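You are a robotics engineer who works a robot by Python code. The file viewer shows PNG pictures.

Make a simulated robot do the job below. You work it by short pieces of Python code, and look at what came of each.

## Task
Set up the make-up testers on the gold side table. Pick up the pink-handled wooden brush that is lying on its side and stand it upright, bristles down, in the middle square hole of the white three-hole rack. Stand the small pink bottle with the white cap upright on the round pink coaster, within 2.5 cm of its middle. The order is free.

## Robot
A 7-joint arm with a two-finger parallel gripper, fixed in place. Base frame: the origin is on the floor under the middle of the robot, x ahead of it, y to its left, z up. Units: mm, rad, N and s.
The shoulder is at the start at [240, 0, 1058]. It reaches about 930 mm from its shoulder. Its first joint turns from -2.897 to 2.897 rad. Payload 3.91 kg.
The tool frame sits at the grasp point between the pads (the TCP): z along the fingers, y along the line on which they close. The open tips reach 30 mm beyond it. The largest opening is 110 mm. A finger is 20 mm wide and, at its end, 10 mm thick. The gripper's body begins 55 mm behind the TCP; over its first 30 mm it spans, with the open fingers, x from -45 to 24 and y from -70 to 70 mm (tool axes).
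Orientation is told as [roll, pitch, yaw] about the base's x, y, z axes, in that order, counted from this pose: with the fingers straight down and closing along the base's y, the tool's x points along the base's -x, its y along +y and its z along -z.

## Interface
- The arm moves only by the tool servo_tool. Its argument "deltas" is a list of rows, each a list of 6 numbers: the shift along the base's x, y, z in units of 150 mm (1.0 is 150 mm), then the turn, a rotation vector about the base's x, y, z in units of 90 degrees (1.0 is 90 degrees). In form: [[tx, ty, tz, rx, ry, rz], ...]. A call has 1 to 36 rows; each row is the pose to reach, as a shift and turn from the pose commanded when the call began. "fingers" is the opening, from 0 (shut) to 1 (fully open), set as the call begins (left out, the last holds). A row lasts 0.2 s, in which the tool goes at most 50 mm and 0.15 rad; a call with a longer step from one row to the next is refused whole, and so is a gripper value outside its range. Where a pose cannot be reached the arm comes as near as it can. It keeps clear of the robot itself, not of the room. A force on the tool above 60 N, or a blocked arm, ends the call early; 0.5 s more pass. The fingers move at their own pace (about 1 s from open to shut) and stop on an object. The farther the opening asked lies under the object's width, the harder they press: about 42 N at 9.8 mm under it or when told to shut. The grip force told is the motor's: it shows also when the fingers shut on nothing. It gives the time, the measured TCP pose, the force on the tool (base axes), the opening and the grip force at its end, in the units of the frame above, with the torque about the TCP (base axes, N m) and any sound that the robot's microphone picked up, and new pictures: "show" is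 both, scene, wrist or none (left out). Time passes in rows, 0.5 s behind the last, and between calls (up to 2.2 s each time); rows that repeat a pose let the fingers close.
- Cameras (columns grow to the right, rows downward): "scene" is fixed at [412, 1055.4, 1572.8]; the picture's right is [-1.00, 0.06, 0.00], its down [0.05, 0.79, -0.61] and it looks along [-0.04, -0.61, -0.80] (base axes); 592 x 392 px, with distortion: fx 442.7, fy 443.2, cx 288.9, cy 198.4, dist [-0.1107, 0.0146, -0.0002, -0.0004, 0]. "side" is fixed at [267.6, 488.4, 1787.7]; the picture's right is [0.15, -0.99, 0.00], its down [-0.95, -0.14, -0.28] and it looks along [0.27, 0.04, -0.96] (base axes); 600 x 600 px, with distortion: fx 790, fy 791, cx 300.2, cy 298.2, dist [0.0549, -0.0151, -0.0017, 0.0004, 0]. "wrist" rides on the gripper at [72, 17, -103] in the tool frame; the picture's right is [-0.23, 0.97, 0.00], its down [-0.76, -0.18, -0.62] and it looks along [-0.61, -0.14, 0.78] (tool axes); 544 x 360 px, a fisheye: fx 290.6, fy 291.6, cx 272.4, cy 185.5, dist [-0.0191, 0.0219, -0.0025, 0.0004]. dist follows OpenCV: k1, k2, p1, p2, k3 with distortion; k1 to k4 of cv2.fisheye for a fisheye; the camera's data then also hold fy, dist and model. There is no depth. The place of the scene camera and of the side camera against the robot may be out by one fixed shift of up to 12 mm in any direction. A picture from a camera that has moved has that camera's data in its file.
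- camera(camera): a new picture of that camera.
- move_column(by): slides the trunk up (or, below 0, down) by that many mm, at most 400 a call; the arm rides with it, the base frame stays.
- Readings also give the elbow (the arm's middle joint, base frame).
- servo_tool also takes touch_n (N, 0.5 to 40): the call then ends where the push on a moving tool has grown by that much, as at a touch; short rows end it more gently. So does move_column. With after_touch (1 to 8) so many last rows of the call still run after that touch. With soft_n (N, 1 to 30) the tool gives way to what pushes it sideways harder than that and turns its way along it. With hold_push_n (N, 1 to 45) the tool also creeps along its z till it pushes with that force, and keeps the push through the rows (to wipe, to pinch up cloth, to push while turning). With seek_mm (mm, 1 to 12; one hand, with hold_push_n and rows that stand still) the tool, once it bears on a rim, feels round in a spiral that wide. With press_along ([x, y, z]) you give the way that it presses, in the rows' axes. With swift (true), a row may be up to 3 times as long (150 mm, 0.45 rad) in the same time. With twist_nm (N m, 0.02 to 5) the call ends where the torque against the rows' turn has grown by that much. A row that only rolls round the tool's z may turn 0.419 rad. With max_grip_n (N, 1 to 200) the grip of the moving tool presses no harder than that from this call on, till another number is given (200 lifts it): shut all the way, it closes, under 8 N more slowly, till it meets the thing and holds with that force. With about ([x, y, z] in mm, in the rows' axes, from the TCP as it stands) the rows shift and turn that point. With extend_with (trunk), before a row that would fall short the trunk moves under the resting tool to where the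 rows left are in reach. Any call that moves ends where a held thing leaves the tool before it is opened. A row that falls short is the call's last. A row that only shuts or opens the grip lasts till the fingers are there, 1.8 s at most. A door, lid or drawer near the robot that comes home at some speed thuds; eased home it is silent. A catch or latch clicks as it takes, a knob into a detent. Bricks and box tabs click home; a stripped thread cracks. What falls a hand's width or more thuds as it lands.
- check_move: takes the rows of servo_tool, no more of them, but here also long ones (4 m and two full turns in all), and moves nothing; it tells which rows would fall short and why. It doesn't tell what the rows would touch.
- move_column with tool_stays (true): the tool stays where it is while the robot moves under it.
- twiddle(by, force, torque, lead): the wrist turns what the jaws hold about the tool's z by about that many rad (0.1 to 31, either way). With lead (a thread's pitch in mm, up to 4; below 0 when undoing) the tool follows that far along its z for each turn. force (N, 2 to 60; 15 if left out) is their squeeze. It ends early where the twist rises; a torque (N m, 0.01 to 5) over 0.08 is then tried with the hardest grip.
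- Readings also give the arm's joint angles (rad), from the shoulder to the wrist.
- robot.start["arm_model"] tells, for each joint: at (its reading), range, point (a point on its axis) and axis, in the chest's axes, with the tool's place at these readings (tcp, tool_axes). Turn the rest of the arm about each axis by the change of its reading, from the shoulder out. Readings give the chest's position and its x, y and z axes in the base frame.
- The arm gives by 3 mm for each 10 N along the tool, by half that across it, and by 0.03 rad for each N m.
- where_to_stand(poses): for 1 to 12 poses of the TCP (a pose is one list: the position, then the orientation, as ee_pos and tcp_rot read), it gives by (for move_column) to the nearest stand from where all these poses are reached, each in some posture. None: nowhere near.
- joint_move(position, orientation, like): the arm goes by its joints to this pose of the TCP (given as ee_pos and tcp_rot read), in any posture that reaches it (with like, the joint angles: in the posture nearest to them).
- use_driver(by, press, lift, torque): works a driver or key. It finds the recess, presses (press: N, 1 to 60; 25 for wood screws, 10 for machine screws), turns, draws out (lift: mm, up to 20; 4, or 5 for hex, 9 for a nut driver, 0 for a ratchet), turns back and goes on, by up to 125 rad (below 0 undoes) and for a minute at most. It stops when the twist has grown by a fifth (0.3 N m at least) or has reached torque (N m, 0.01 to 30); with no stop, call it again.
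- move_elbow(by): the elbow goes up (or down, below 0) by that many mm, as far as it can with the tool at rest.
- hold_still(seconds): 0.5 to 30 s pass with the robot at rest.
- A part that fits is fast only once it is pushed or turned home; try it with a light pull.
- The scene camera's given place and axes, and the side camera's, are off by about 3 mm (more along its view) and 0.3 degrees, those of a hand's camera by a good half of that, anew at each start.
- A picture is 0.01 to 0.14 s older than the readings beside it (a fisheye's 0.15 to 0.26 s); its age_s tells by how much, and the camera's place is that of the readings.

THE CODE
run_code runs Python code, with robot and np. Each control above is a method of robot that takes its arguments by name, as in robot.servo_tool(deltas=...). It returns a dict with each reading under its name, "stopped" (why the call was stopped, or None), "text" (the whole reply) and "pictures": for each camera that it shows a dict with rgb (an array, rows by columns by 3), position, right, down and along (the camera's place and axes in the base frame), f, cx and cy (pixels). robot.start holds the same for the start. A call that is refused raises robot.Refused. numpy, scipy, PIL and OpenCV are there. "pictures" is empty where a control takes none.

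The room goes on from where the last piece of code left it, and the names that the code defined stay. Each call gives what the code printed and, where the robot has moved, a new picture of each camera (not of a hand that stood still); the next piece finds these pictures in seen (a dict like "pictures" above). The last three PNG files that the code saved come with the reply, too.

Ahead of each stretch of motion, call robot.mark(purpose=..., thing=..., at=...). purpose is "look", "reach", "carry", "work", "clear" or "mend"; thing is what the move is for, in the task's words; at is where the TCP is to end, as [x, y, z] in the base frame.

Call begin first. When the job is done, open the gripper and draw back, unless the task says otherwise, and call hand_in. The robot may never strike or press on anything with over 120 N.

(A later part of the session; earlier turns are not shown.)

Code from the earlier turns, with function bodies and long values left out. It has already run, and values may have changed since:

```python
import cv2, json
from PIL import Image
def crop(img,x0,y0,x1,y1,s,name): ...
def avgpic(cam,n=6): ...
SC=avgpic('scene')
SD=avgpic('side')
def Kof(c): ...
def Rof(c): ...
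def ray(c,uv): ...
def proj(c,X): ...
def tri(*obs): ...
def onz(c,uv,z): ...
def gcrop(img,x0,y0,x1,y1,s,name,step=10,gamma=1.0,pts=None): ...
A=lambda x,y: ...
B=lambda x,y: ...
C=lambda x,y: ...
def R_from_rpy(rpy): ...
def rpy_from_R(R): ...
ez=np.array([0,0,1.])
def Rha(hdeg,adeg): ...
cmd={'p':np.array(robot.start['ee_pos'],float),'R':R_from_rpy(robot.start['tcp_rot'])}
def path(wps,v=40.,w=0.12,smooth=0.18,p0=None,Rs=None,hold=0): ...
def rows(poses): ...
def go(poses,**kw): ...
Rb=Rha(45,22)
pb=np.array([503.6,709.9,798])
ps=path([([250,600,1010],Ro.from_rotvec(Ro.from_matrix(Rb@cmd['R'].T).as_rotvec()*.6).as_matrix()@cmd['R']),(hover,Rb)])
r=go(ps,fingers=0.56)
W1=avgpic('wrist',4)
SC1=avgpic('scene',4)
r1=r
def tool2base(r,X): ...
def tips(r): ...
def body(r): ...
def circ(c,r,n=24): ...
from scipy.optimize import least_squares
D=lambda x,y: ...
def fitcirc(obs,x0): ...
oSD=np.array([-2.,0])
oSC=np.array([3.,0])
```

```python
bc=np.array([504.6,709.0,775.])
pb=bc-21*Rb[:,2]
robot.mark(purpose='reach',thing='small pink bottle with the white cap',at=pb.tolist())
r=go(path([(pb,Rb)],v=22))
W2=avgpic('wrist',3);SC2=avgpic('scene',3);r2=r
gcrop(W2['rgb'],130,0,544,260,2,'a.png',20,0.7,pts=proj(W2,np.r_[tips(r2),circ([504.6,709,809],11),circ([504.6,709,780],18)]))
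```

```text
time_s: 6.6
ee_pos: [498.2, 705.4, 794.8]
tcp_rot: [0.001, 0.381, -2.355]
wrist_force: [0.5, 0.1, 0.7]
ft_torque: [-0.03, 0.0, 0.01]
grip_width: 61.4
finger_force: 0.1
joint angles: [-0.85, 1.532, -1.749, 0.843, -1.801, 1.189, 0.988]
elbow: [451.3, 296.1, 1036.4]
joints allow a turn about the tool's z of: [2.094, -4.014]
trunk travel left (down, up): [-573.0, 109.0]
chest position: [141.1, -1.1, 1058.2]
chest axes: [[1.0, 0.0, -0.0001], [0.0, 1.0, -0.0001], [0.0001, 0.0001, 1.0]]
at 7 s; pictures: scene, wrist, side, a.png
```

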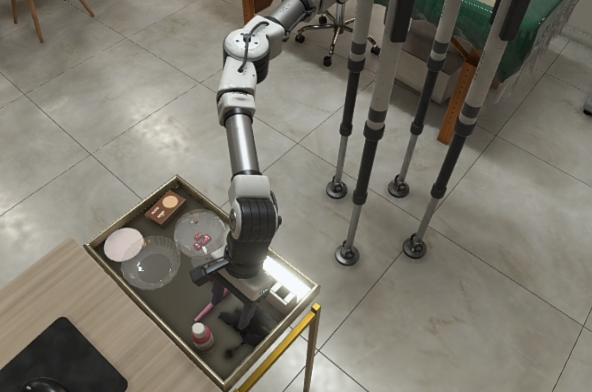

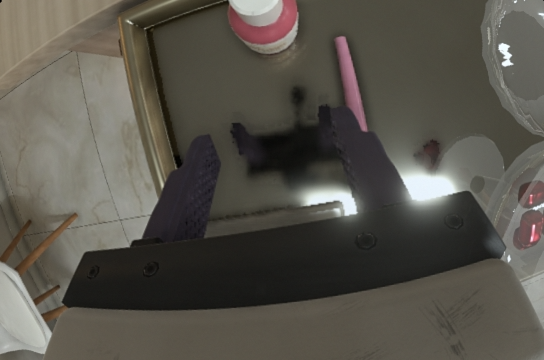

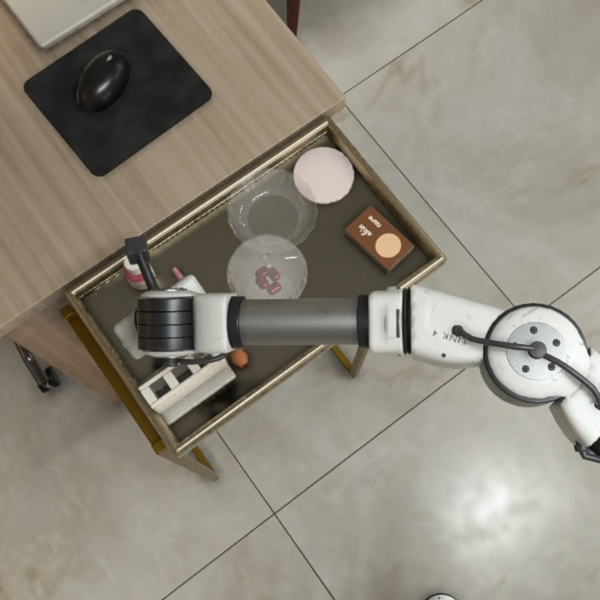

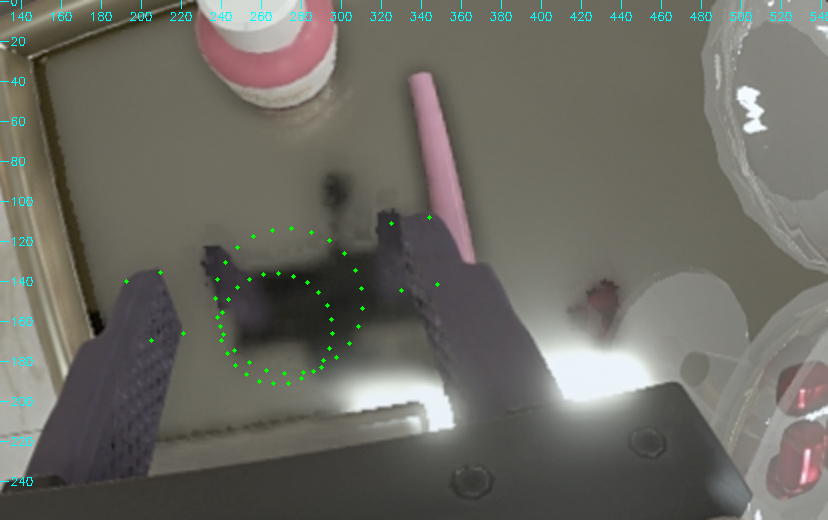

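```python
SD2=avgpic('side',4);SC2=avgpic('scene',4);W2=avgpic('wrist',3)
gcrop(SD2['rgb'],90,220,210,330,8,'a.png',10,0.8)
gcrop(SC2['rgb'],160,270,290,392,8,'b.png',10,0.8,pts=proj(SC2,tips(r2)))
gcrop(W2['rgb'],200,0,380,140,5,'c.png',10,0.8)
```

```text
at 7 s; pictures: a.png, b.png, c.png
```

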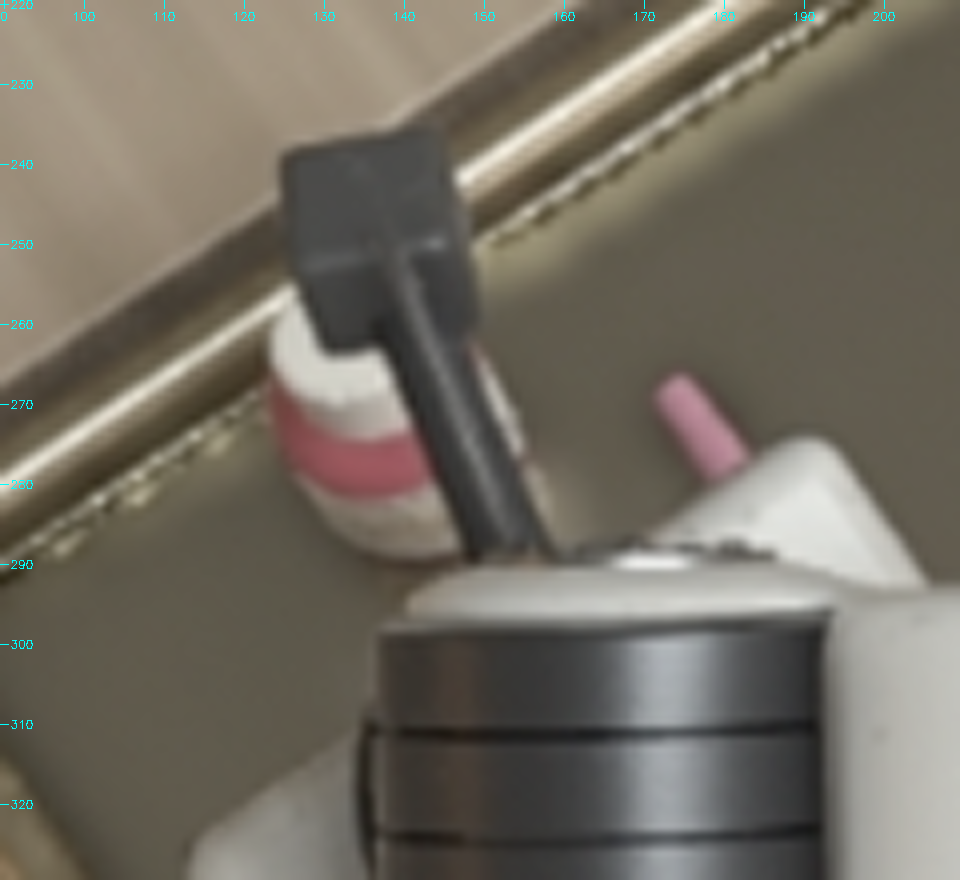

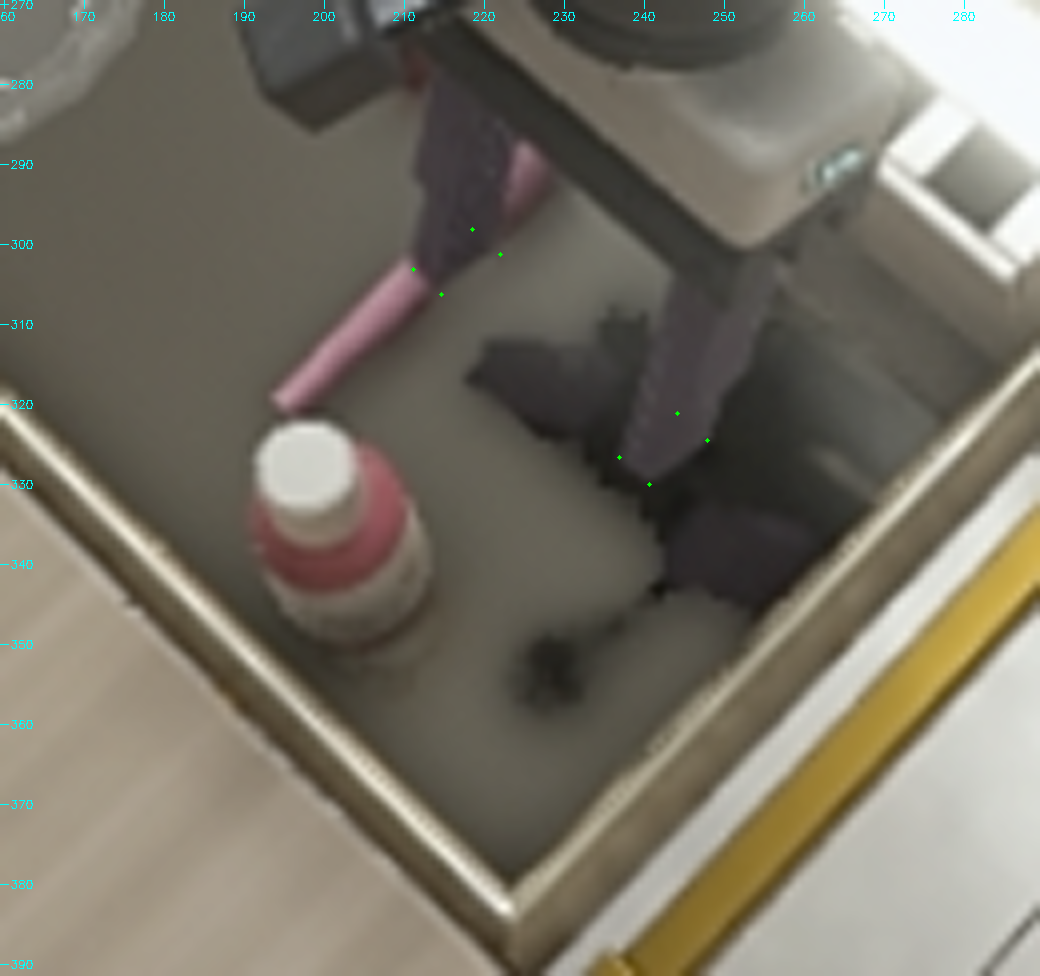

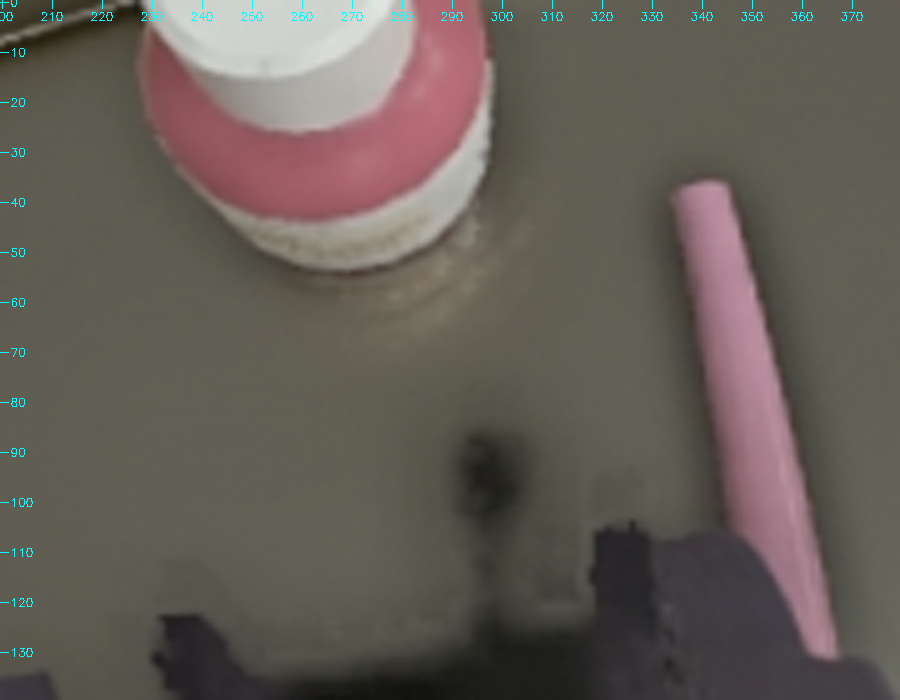

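```python
n1=onz(SC2,(197.8,327.8),809)-onz(SC,B(360,442),809)+[504.6,709,809]
n2=onz(SD2,(132.2,261.5),809)-onz(SD,A(236,343),809)+[504.6,709,809]
print(n1,n2)
E=lambda x,y:(200+x/5-.5,y/5-.5)
def fit2(c,L,z,x0):
    X=np.array([onz(c,uv,z)[:2] for uv in L]); return least_squares(lambda x:np.linalg.norm(X-x[:2],axis=1)-x[2],x0).x.round(1)
print(fit2(W2,[E(*p) for p in [(160,140),(220,200),(310,220),(400,195),(465,135),(488,60),(140,70)]],778,[560,750,18]))
print(fit2(W2,[E(*p) for p in [(150,5),(190,55),(260,78),(330,65),(385,15)]],809,[560,750,11]))
am=robot.start['arm_model']
def wristd(p,R,sz=1058):
    w=np.array(p)-205*R[:,2]; return round(float(np.linalg.norm(w-[241,-1,sz])),1)
for h,a in [(45,30),(50,33),(55,34),(50,36)]:
    R=Rha(h,a);p=np.array([n1[0],n1[1],775])-20*R[:,2]
    print(h,a,wristd(p,R),robot.check_move(deltas=rows(path([(p,R)],v=18,w=.06)))['text'])
```

```text
[561.1 753.9 809. ] [561.7 752.7 809. ]
[559.7 751.4  16.9]
[558.9 750.1   9.9]
45 30 722.3 every row is in reach
50 33 710.0 every row is in reach
55 34 704.0 every row is in reach
50 36 701.9 every row is in reach
at 7 s; pictures: scene, wrist, side
```

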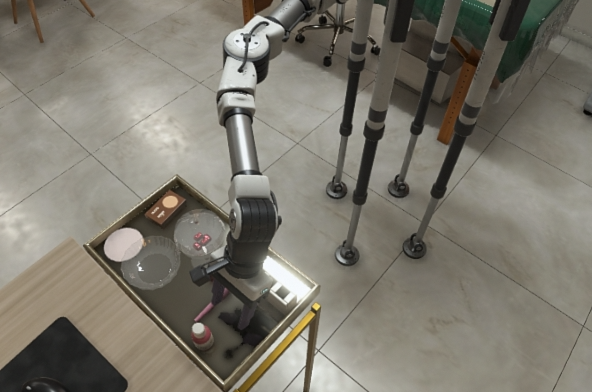

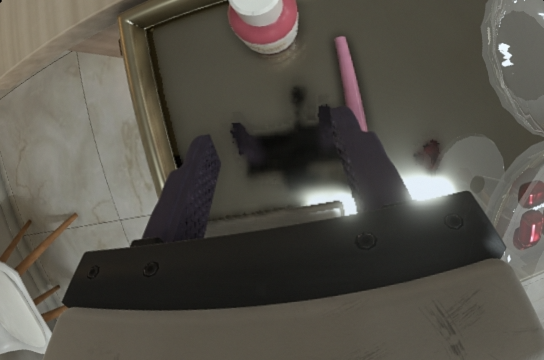

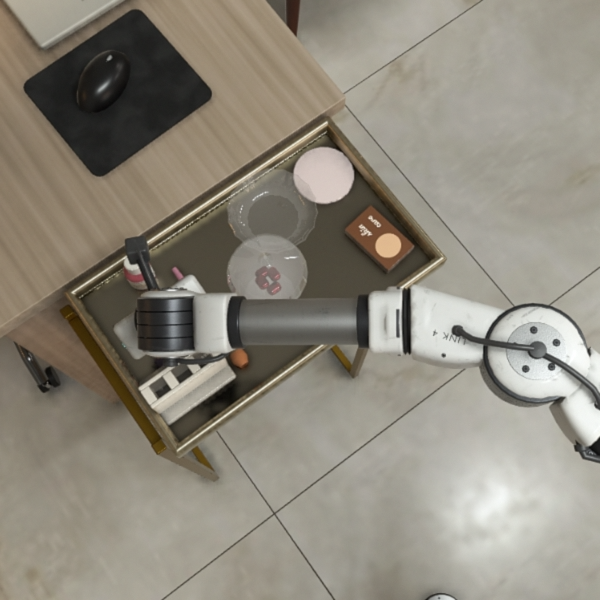

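```python
Rb=Rha(52,35); bc=np.array([560.8,752.6,776.]); pb=bc-20*Rb[:,2]
robot.mark(purpose='reach',thing='small pink bottle with the white cap',at=pb.tolist())
r=go(path([(pb,Rb)],v=18,w=.07))
W3=avgpic('wrist',3);r3=r
gcrop(W3['rgb'],130,0,544,260,2,'a.png',20,0.7,pts=proj(W3,np.r_[tips(r3),circ([*bc[:2],809],11),circ([*bc[:2],780],18)]))
```

```text
time_s: 8.3
ee_pos: [554.3, 743.8, 792.8]
tcp_rot: [0.003, 0.609, -2.233]
wrist_force: [0.4, 0.9, -0.8]
ft_torque: [0.03, 0.02, 0.02]
grip_width: 61.4
finger_force: 0.0
joint angles: [-0.878, 1.496, -1.778, 0.686, -1.909, 0.929, 0.845]
elbow: [442.4, 299.3, 1024.1]
joints allow a turn about the tool's z of: [2.269, -3.84]
trunk travel left (down, up): [-573.0, 109.0]
chest position: [141.2, -1.2, 1058.2]
chest axes: [[1.0, 0.0, -0.0001], [0.0, 1.0, 0.0001], [0.0001, -0.0001, 1.0]]
at 8 s; pictures: scene, wrist, side, a.png
```

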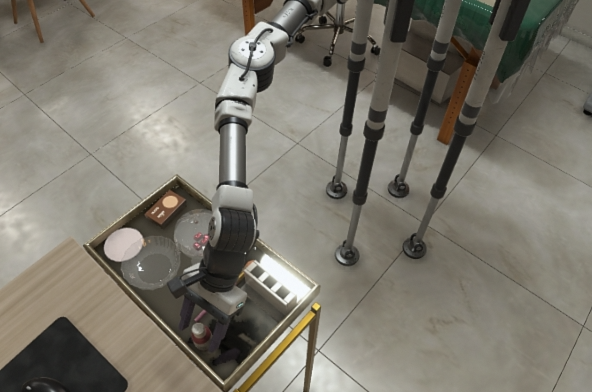

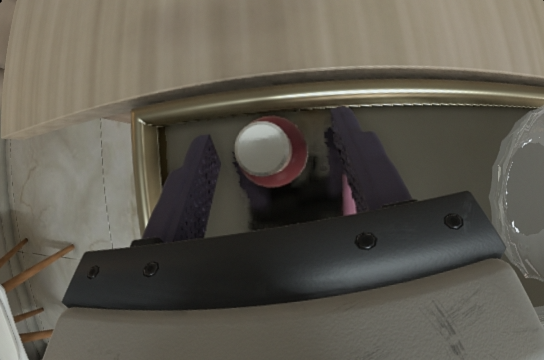

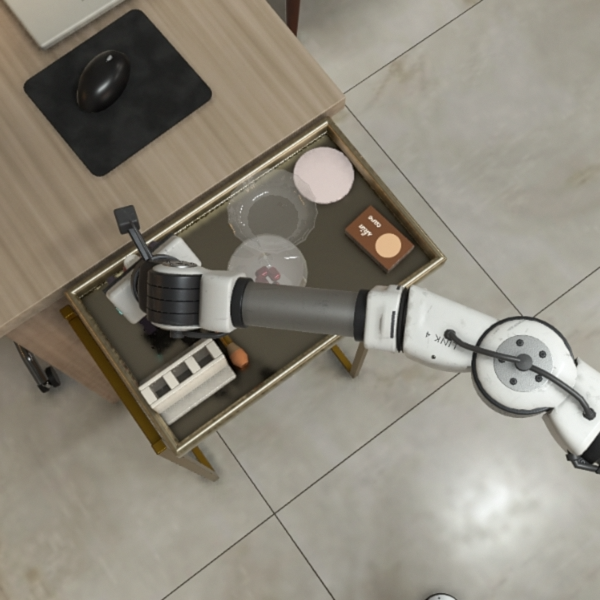

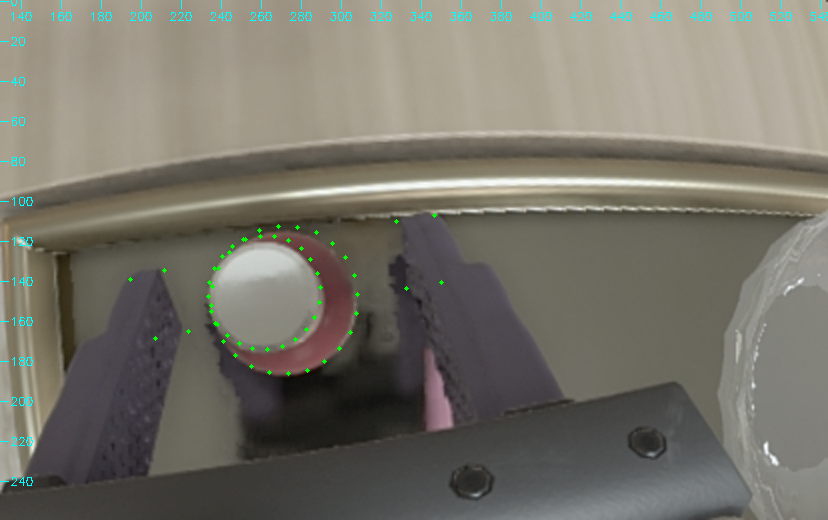

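```python
r=go([(cmd['p'],cmd['R'])],fingers=0,max_grip_n=15)
if 30<r['grip_width']<40:
    Rc=Rha(10,35); cc=np.array([753.,524.,779.]); pc=cc-20*Rc[:,2]
    ps=path([(pb+[-3,-6,80],Rb),((pb+pc)/2+[10,10,100],Rha(31,35)),(pc+[0,0,85],Rc),(pc+[0,0,25],Rc)],v=30,w=.08)
    c=robot.check_move(deltas=rows(ps+[(pc,Rc)]))['text'];print(c,len(ps))
    if c.startswith('every'):
        robot.mark(purpose='carry',thing='small pink bottle to the round pink coaster',at=pc.tolist())
        r=go(ps)
        W4=avgpic('wrist',3);SC4=avgpic('scene',3);SD4=avgpic('side',3);r4=r
        gcrop(W4['rgb'],0,0,544,300,2,'a.png',20,0.8,pts=proj(W4,np.r_[tips(r4),circ([751.7,526.4,742],44.4),circ([676.5,588.5,765],63.3)]))
        gcrop(SC4['rgb'],70,140,240,310,6,'b.png',20,0.8,pts=proj(SC4,tips(r4)))
```

```text
time_s: 10.6
ee_pos: [553.2, 743.1, 793.3]
tcp_rot: [0.003, 0.609, -2.233]
wrist_force: [-0.5, 0.8, 0.2]
mean force: [-0.03, -0.1, 0.09]
ft_torque: [0.0, 0.05, 0.01]
grip_width: 34.8
finger_force: 13.0
joint angles: [-0.876, 1.496, -1.777, 0.686, -1.909, 0.93, 0.843]
elbow: [445.0, 299.5, 1023.8]
joints allow a turn about the tool's z of: [2.269, -3.84]
trunk travel left (down, up): [-573.0, 109.0]
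chest position: [141.1, -1.1, 1058.3]
chest axes: [[1.0, 0.0, 0.0], [0.0, 1.0, 0.0], [0.0, 0.0, 1.0]]
every row is in reach 17
time_s: 14.5
ee_pos: [741.1, 523.4, 821.1]
tcp_rot: [0.005, 0.607, -2.961]
wrist_force: [0.6, -0.1, -0.2]
ft_torque: [-0.01, 0.01, 0.01]
grip_width: 34.8
finger_force: 12.4
joint angles: [-0.353, 1.632, -1.862, 1.178, -2.026, 1.232, 1.508]
elbow: [565.8, 156.9, 1070.0]
joints allow a turn about the tool's z of: [1.571, -4.538]
trunk travel left (down, up): [-573.0, 109.0]
chest position: [141.1, -1.2, 1058.3]
chest axes: [[1.0, 0.0, 0.0], [0.0, 1.0, 0.0001], [0.0, -0.0001, 1.0]]
at 14 s; pictures: scene, wrist, side, a.png, b.png
```

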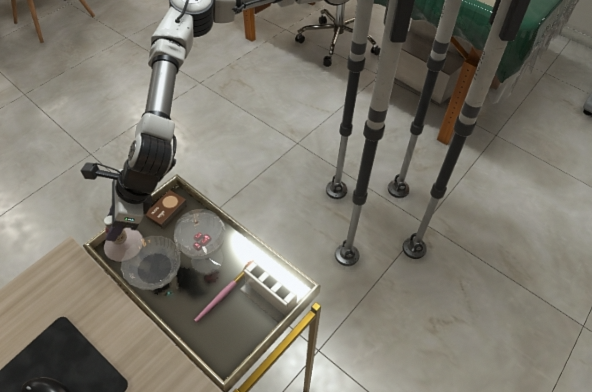

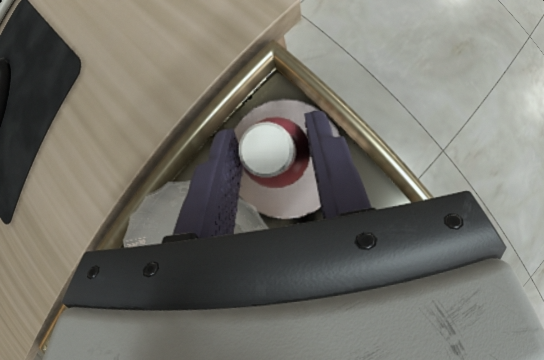

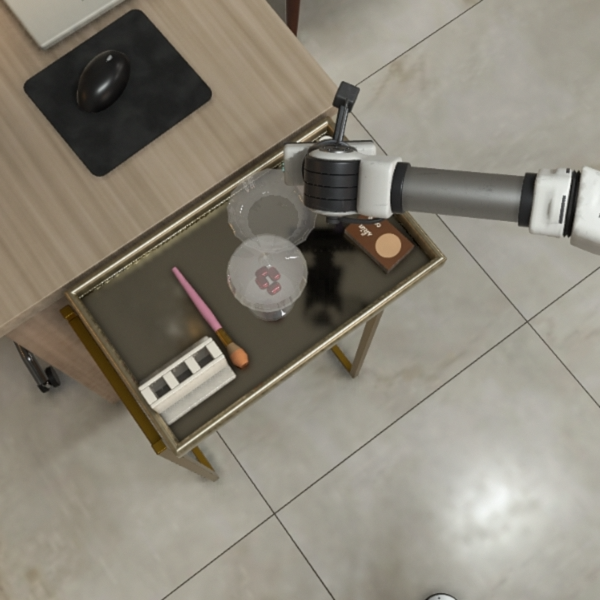

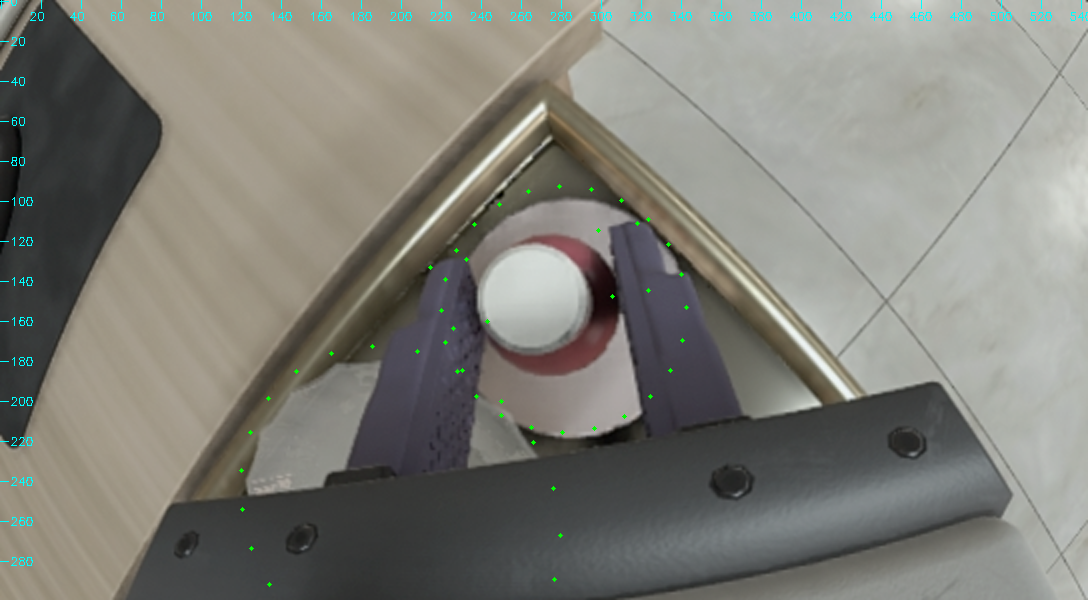

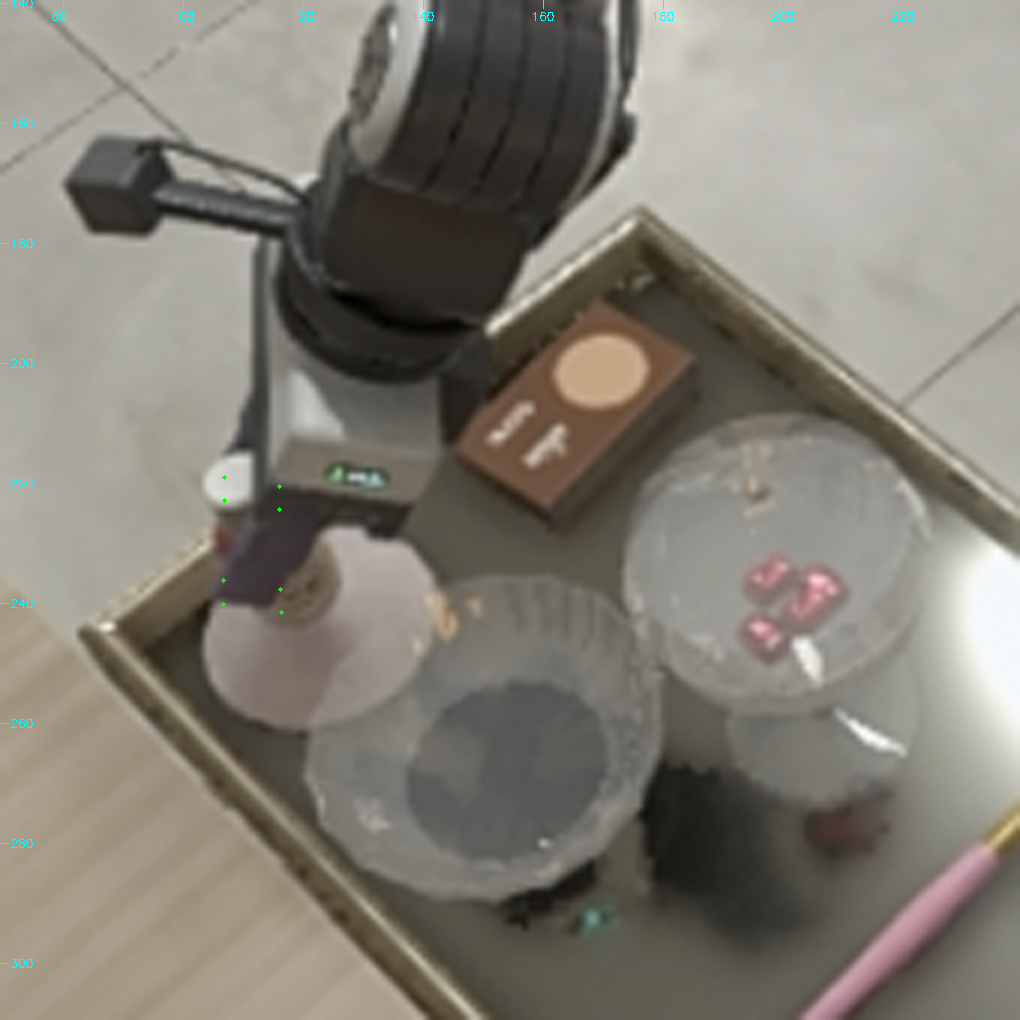

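```python
p0=cmd['p'].copy()
ps=[(p0+[-1.5*min(1,d/15),0,-d],Rc) for d in [5,10,15,19,21.5,23.5,25,26.5,28,29.5,31]]
r=go(ps,touch_n=3)
W5=avgpic('wrist',2);SC5=avgpic('scene',3)
gcrop(SC5['rgb'],70,180,200,300,7,'b.png',20,0.8)
```

```text
time_s: 16.4
ee_pos: [740.2, 522.4, 798.6]
tcp_rot: [0.005, 0.607, -2.961]
wrist_force: [0.5, -0.5, 0.4]
ft_torque: [0.01, 0.01, -0.01]
grip_width: 34.8
finger_force: 12.6
joint angles: [-0.36, 1.6, -1.881, 1.166, -2.053, 1.21, 1.525]
elbow: [563.2, 158.7, 1056.0]
joints allow a turn about the tool's z of: [1.92, -4.538]
trunk travel left (down, up): [-574.0, 109.0]
chest position: [141.1, -1.1, 1058.2]
chest axes: [[1.0, 0.0, 0.0], [0.0, 1.0, 0.0], [0.0, 0.0, 1.0]]
stopped in row 7: the force on the tool changed by as much as was asked; the commanded pose now lies on the row's line, as far along as the tool got
at 16 s; pictures: scene, wrist, side, b.png
```

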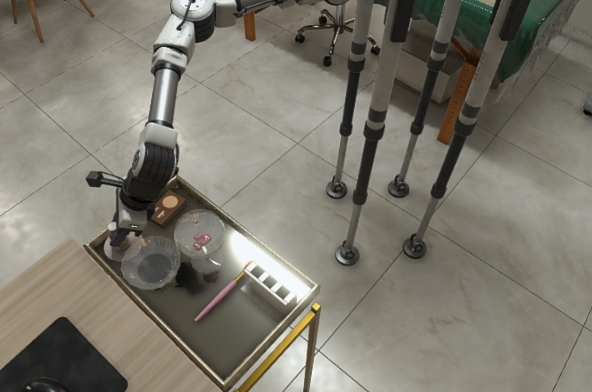

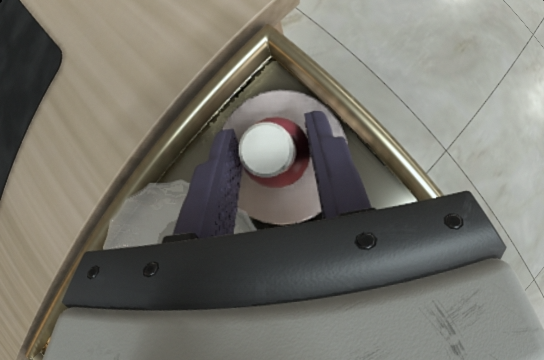

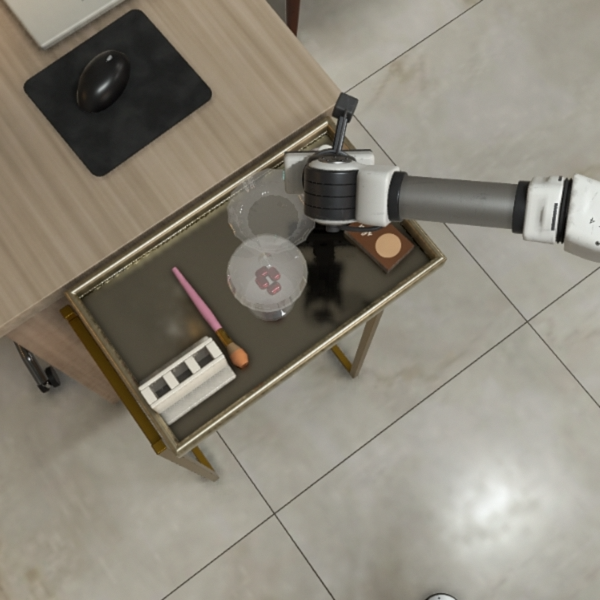

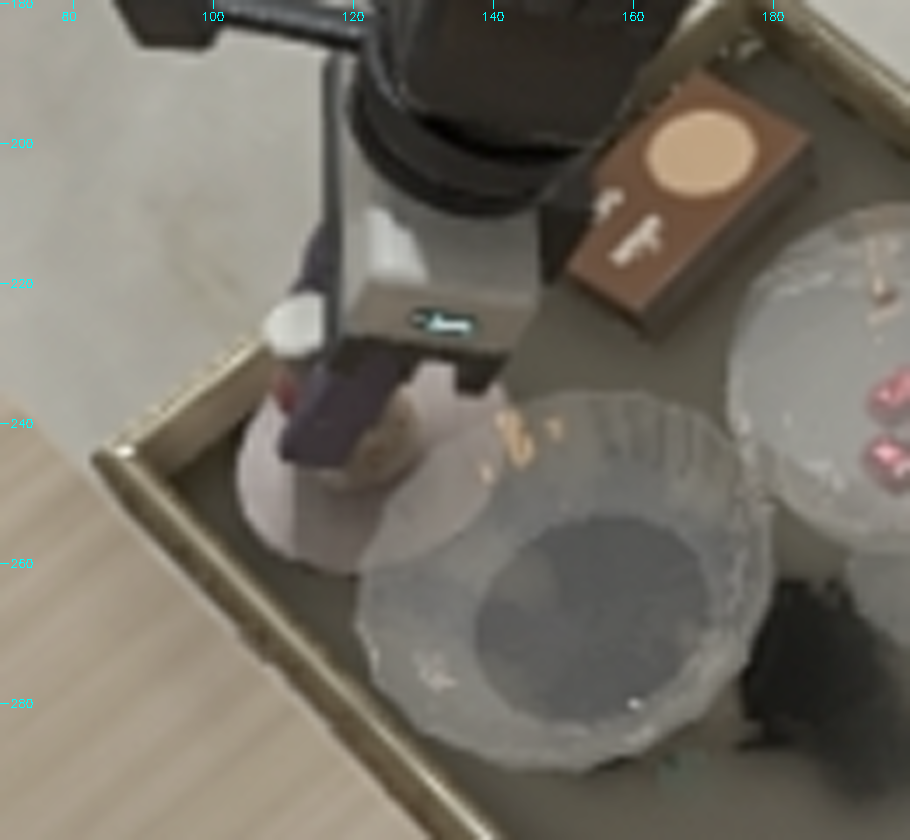

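```python
def toolray(c,r,uv):
    o,d=ray(c,uv);R=R_from_rpy(r['tcp_rot']);return R.T@(o-r['ee_pos']),R.T@d
for nm,uv in [('rail L',(84,252)),('rail R',(467,191)),('rail R back',(506,248)),('hous L',(64,308)),('hous R',(498,259))]:
    o,d=toolray(W1,r1,uv); print(nm,[(o+d*(x-o[0])/d[0]).round(1) for x in(16,20,24)])
from scipy.ndimage import map_coordinates
U=np.array([.715,.699,0]);U/=np.linalg.norm(U);V=np.array([U[1],-U[0],0]);O=np.array([500.8,635.7,0])
def T(u,v,z): return O+U*u+V*v+ez*z
def ortho(c,z,u0,u1,v0,v1,s,name=None,gamma=.8,step=10):
    uu,vv=np.meshgrid(np.arange(u1,u0,-1/s),np.arange(v0,v1,1/s),indexing='ij')
    zz=z(uu) if callable(z) else z+0*uu
    X=O+uu[...,None]*U+vv[...,None]*V+zz[...,None]*ez
    p=proj(c,X.reshape(-1,3)).reshape(*uu.shape,2).astype(np.float32)
    im=cv2.remap(c['rgb'],p[...,0],p[...,1],cv2.INTER_CUBIC)
    raw=im.copy(); im=(255*(im/255.)**gamma).astype(np.uint8)
    for v in range(int(np.ceil(v0/step))*step,int(v1),step):
        x=int((v-v0)*s);cv2.line(im,(x,0),(x,8),(0,255,255),1);cv2.putText(im,str(v),(x-10,20),0,.38,(0,255,255),1)
    for u in range(int(np.ceil(u0/step))*step,int(u1),step):
        y=int((u1-u)*s);cv2.line(im,(0,y),(8,y),(0,255,255),1);cv2.putText(im,str(u),(10,y+4),0,.38,(0,255,255),1)
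    if name: Image.fromarray(im).save(name)
    return im,raw
zb=lambda u:738+3.2+(110-u)/158*7.8
Image.fromarray(np.hstack([ortho(c,zb,-75,125,-25,25,5)[0] for c in (SD,SC,W1,W2)])).save('a.png')
Image.fromarray(np.hstack([ortho(c,847,-65,65,20,150,3.,gamma=1.2,step=20)[0] for c in (SD,SC,W1)])).save('b.png')
bx=[[x,y,z] for x in(-45,) for y in(-20,20) for z in (-70,-105)]
hs=[[x,y,z] for x in(-24,24) for y in(-63,63) for z in (-100,)]
gcrop(SD4['rgb'],270,120,400,250,7,'c.png',20,0.6,pts=proj(SD4,tool2base(r4,bx+hs)))
```

```text
rail L [array([ 16. , -66.3, -48.4]), array([ 20. , -60.4, -52.2]), array([ 24. , -54.4, -56. ])]
rail R [array([ 16. ,  61.4, -48.3]), array([ 20. ,  58.2, -52.1]), array([ 24. ,  55.1, -55.9])]
rail R back [array([ 16. ,  62.1, -70.1]), array([ 20. ,  58.9, -72.3]), array([ 24. ,  55.7, -74.6])]
hous L [array([ 16. , -63.3, -72.3]), array([ 20. , -57.5, -74.4]), array([ 24. , -51.8, -76.5])]
hous R [array([ 16. ,  58.2, -72.2]), array([ 20. ,  55.3, -74.4]), array([ 24. ,  52.4, -76.5])]
at 16 s; pictures: a.png, b.png, c.png
```

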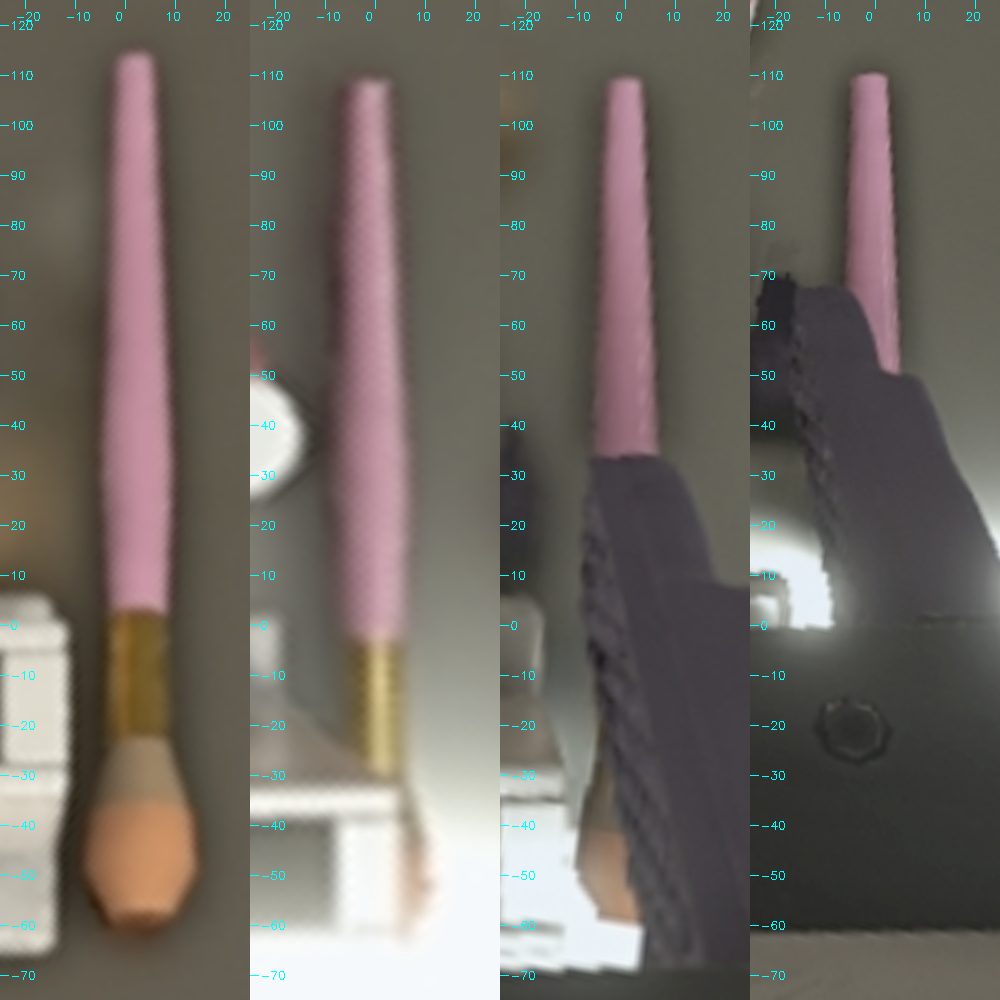

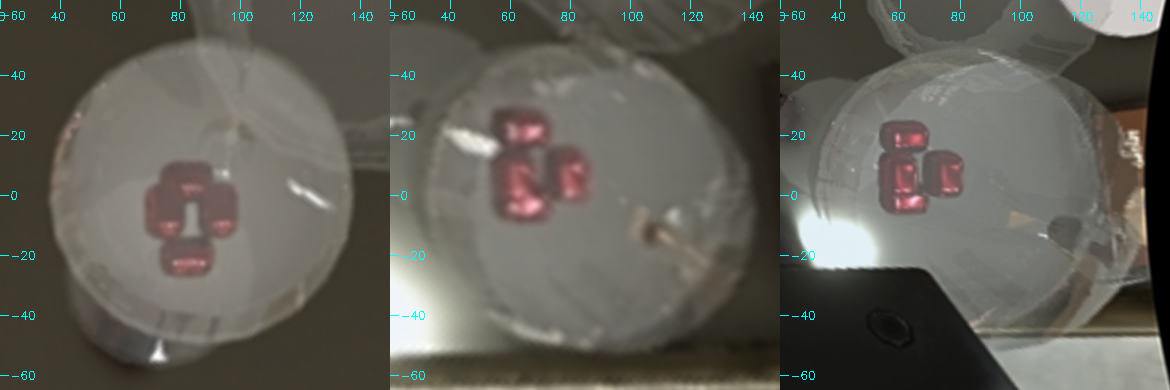

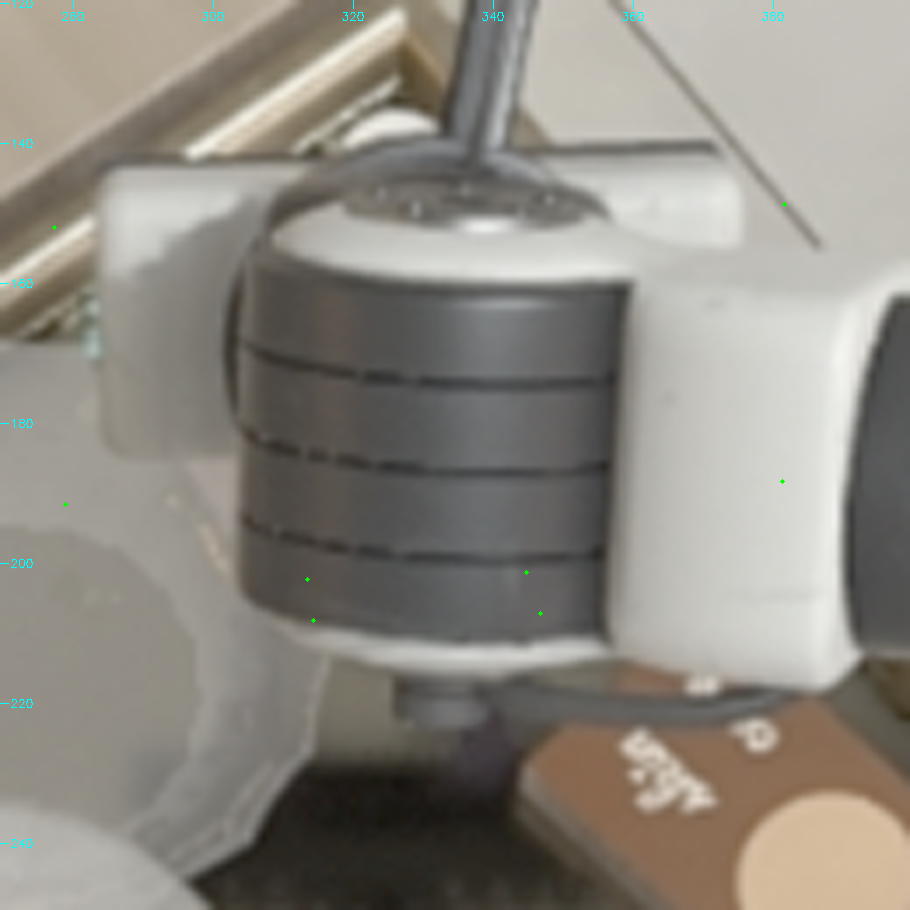

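```python
def boxpts(x0,x1,y0,y1,z0,z1,st=4):
    xs,ys,zs=[np.linspace(a,b,max(2,int(abs(b-a)/st)+1)) for a,b in((x0,x1),(y0,y1),(z0,z1))]
    G=np.array(np.meshgrid(xs,ys,zs)).reshape(3,-1).T
    k=np.isin(G[:,0],[x0,x1]).astype(int)+np.isin(G[:,1],[y0,y1])+np.isin(G[:,2],[z0,z1]); return G,k
def edges(*a): G,k=boxpts(*a); return G[k>=2]
def faces(*a): G,k=boxpts(*a); return G[k>=1]
gcrop(SC['rgb'],470,0,592,130,7,'b.png',20,0.55,pts=proj(SC,tool2base(robot.start,np.r_[edges(-45,-24,-20,20,-65,-105),edges(-24,24,-55,55,-55,-75),edges(-10,10,55,65,30,10)])))
gcrop(W1['rgb'],380,40,544,240,5,'a.png',20,1.0)
gcrop(W2['rgb'],400,100,544,290,5,'c.png',20,1.0,pts=proj(W2,np.r_[circ(T(-1,85,740),31,48),circ(T(-1,85,843),50,72)]))
```

```text
at 16 s; pictures: b.png, a.png, c.png
```

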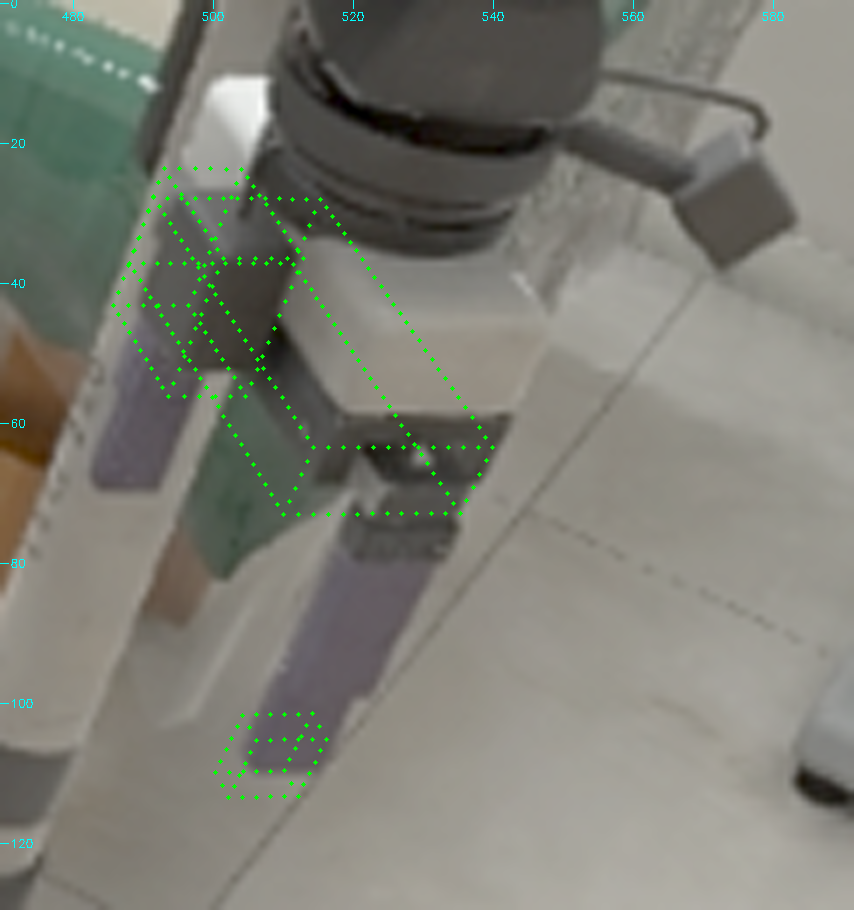

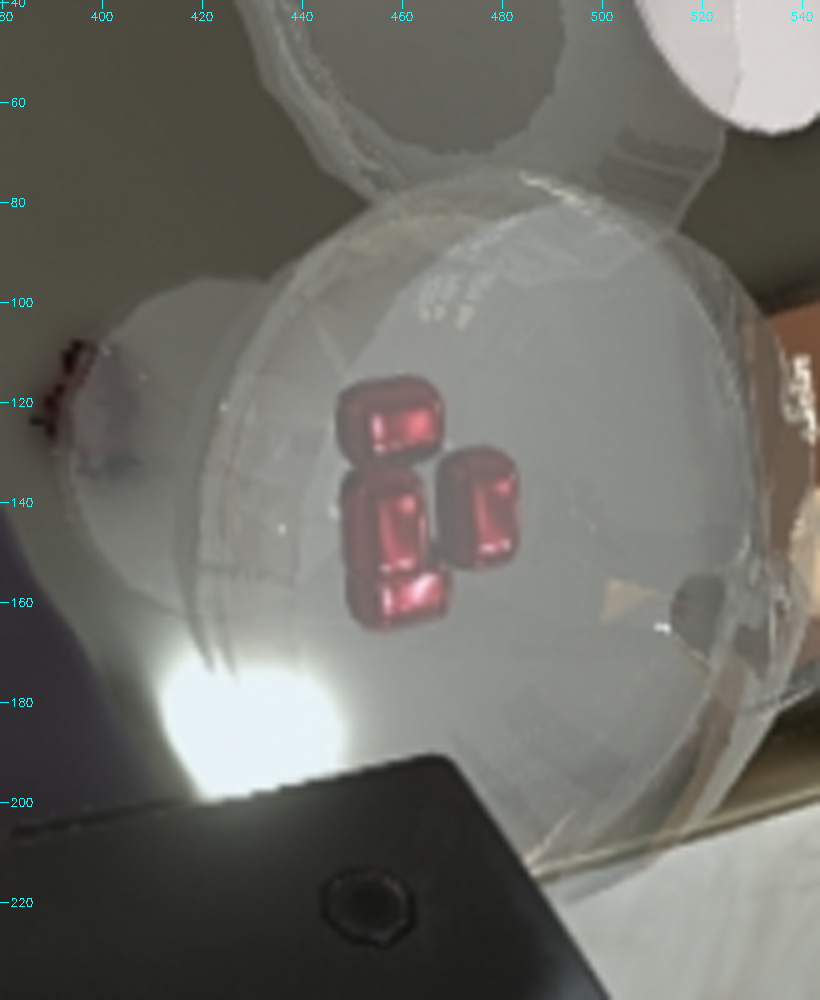

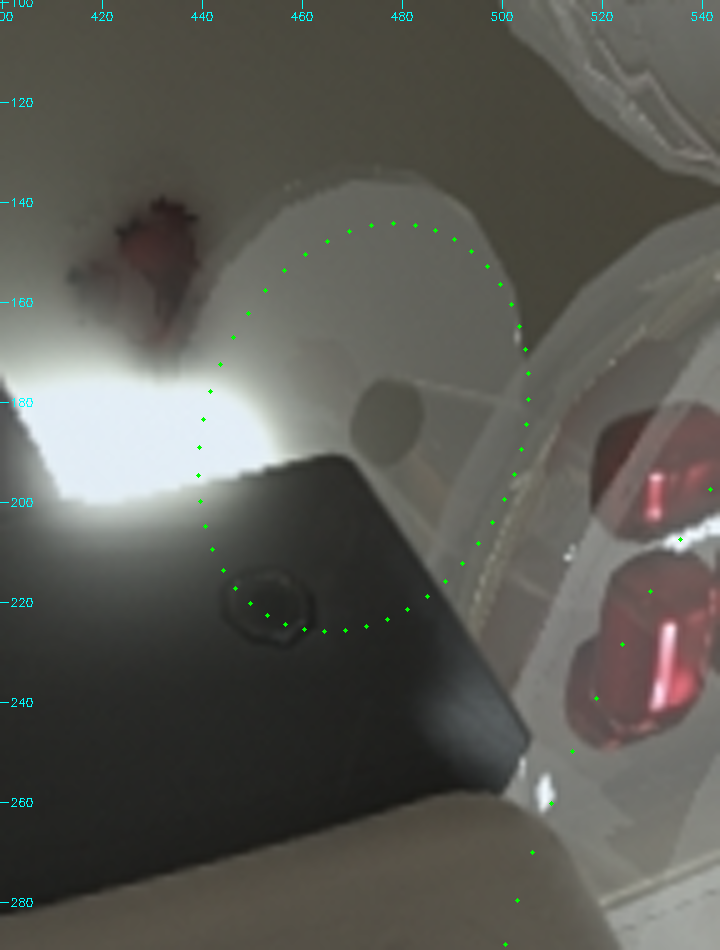

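```python
def uvz(X): X=np.atleast_2d(X)-O; return np.c_[X@U,X@V,X[:,2]].round(1)
SDc=dict(SD);SDc['position']=SD['position']+np.array([-3.7,-0.5,0]); SCc=dict(SC);SCc['position']=SC['position']+np.array([2.,0.5,0])
F1=lambda x,y:(380+x/5-.5,40+y/5-.5);F2=lambda x,y:(400+x/5-.5,100+y/5-.5)
print('foot',uvz(onz(W2,F2(387,422),739)))
for nm,a,b,c in [('candy far',F1(390,420),F2(655,470),D(208,686)),('candy right',F1(478,508),None,D(256,695))]:
    ob=[(W1,a),(SDc,c)]+([(W2,b)] if b else []); X,e=tri(*ob);print(nm,uvz(X),e)
sil=[(SDc,[D(*p) for p in [(68,690),(230,537),(391,690),(230,847),(115,580),(345,583),(345,800),(110,795)]]),
 (SCc,[C(*p) for p in [(565,420),(730,262),(872,385),(700,560),(610,310),(835,300),(830,500),(600,515)]]),
 (W1,[F1(*p) for p in [(177,560),(195,450),(260,290),(380,198),(490,170),(600,190),(720,250),(790,360),(810,640),(700,820)]]),
 (W2,[F2(*p) for p in [(430,560),(480,440),(540,340),(620,258),(715,205)]])]
dc=T(0,85,0)
zs=np.arange(780,930,5.);prof=[]
for z in zs:
    m=[min(np.linalg.norm(onz(c,uv,z)[:2]-dc[:2]) for uv in L) for c,L in sil];prof.append(min(m));print(z,np.round(m,1))
```

```text
foot [[3.00e-01 8.80e+01 7.39e+02]]
candy far [[ 14.4  86.4 802.6]] [2.2, 2.2, 1.8]
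candy right [[2.000e-01 9.530e+01 8.165e+02]] [0.9, 0.9]
780.0 [33.7 25.3 25.1 16.6]
785.0 [35.1 26.9 27.4 21. ]
790.0 [36.4 28.7 29.6 25. ]
795.0 [37.8 30.1 31.9 29.2]
800.0 [39.1 31.7 34.2 33.6]
805.0 [40.5 33.4 36.4 38. ]
810.0 [41.8 35.4 38.7 42.4]
815.0 [43.2 37.5 40.9 46.9]
820.0 [44.6 39.7 43.2 49.5]
825.0 [46.  42.1 45.4 52.5]
830.0 [47.3 44.5 47.7 55.9]
835.0 [48.4 47.1 48.9 59.6]
840.0 [49.1 49.5 49.3 63.7]
845.0 [49.6 49.6 48.6 67.9]
850.0 [48.7 50.  47.5 72.4]
855.0 [46.7 49.2 46.7 76.9]
860.0 [44.9 47.5 42.2 81.7]
865.0 [43.  44.3 37.5 86.5]
870.0 [41.1 40.9 32.3 91.4]
875.0 [39.3 37.3 26.5 96.5]
880.0 [ 37.4  33.9  20.7 101.5]
885.0 [ 35.5  30.5  14.9 106.7]
890.0 [ 33.7  27.1   9.2 111.8]
895.0 [ 31.7  24.    3.5 117. ]
900.0 [ 29.9  21.1   2.9 122.3]
905.0 [ 28.1  18.6   8.5 127.5]
910.0 [ 26.2  16.7  14.2 132.8]
915.0 [ 24.4  15.4  20.  138.1]
920.0 [ 22.6  15.   25.8 143.1]
925.0 [ 20.7  15.6  31.5 147.7]
at 16 s; pictures: none, as the robot has not moved
```

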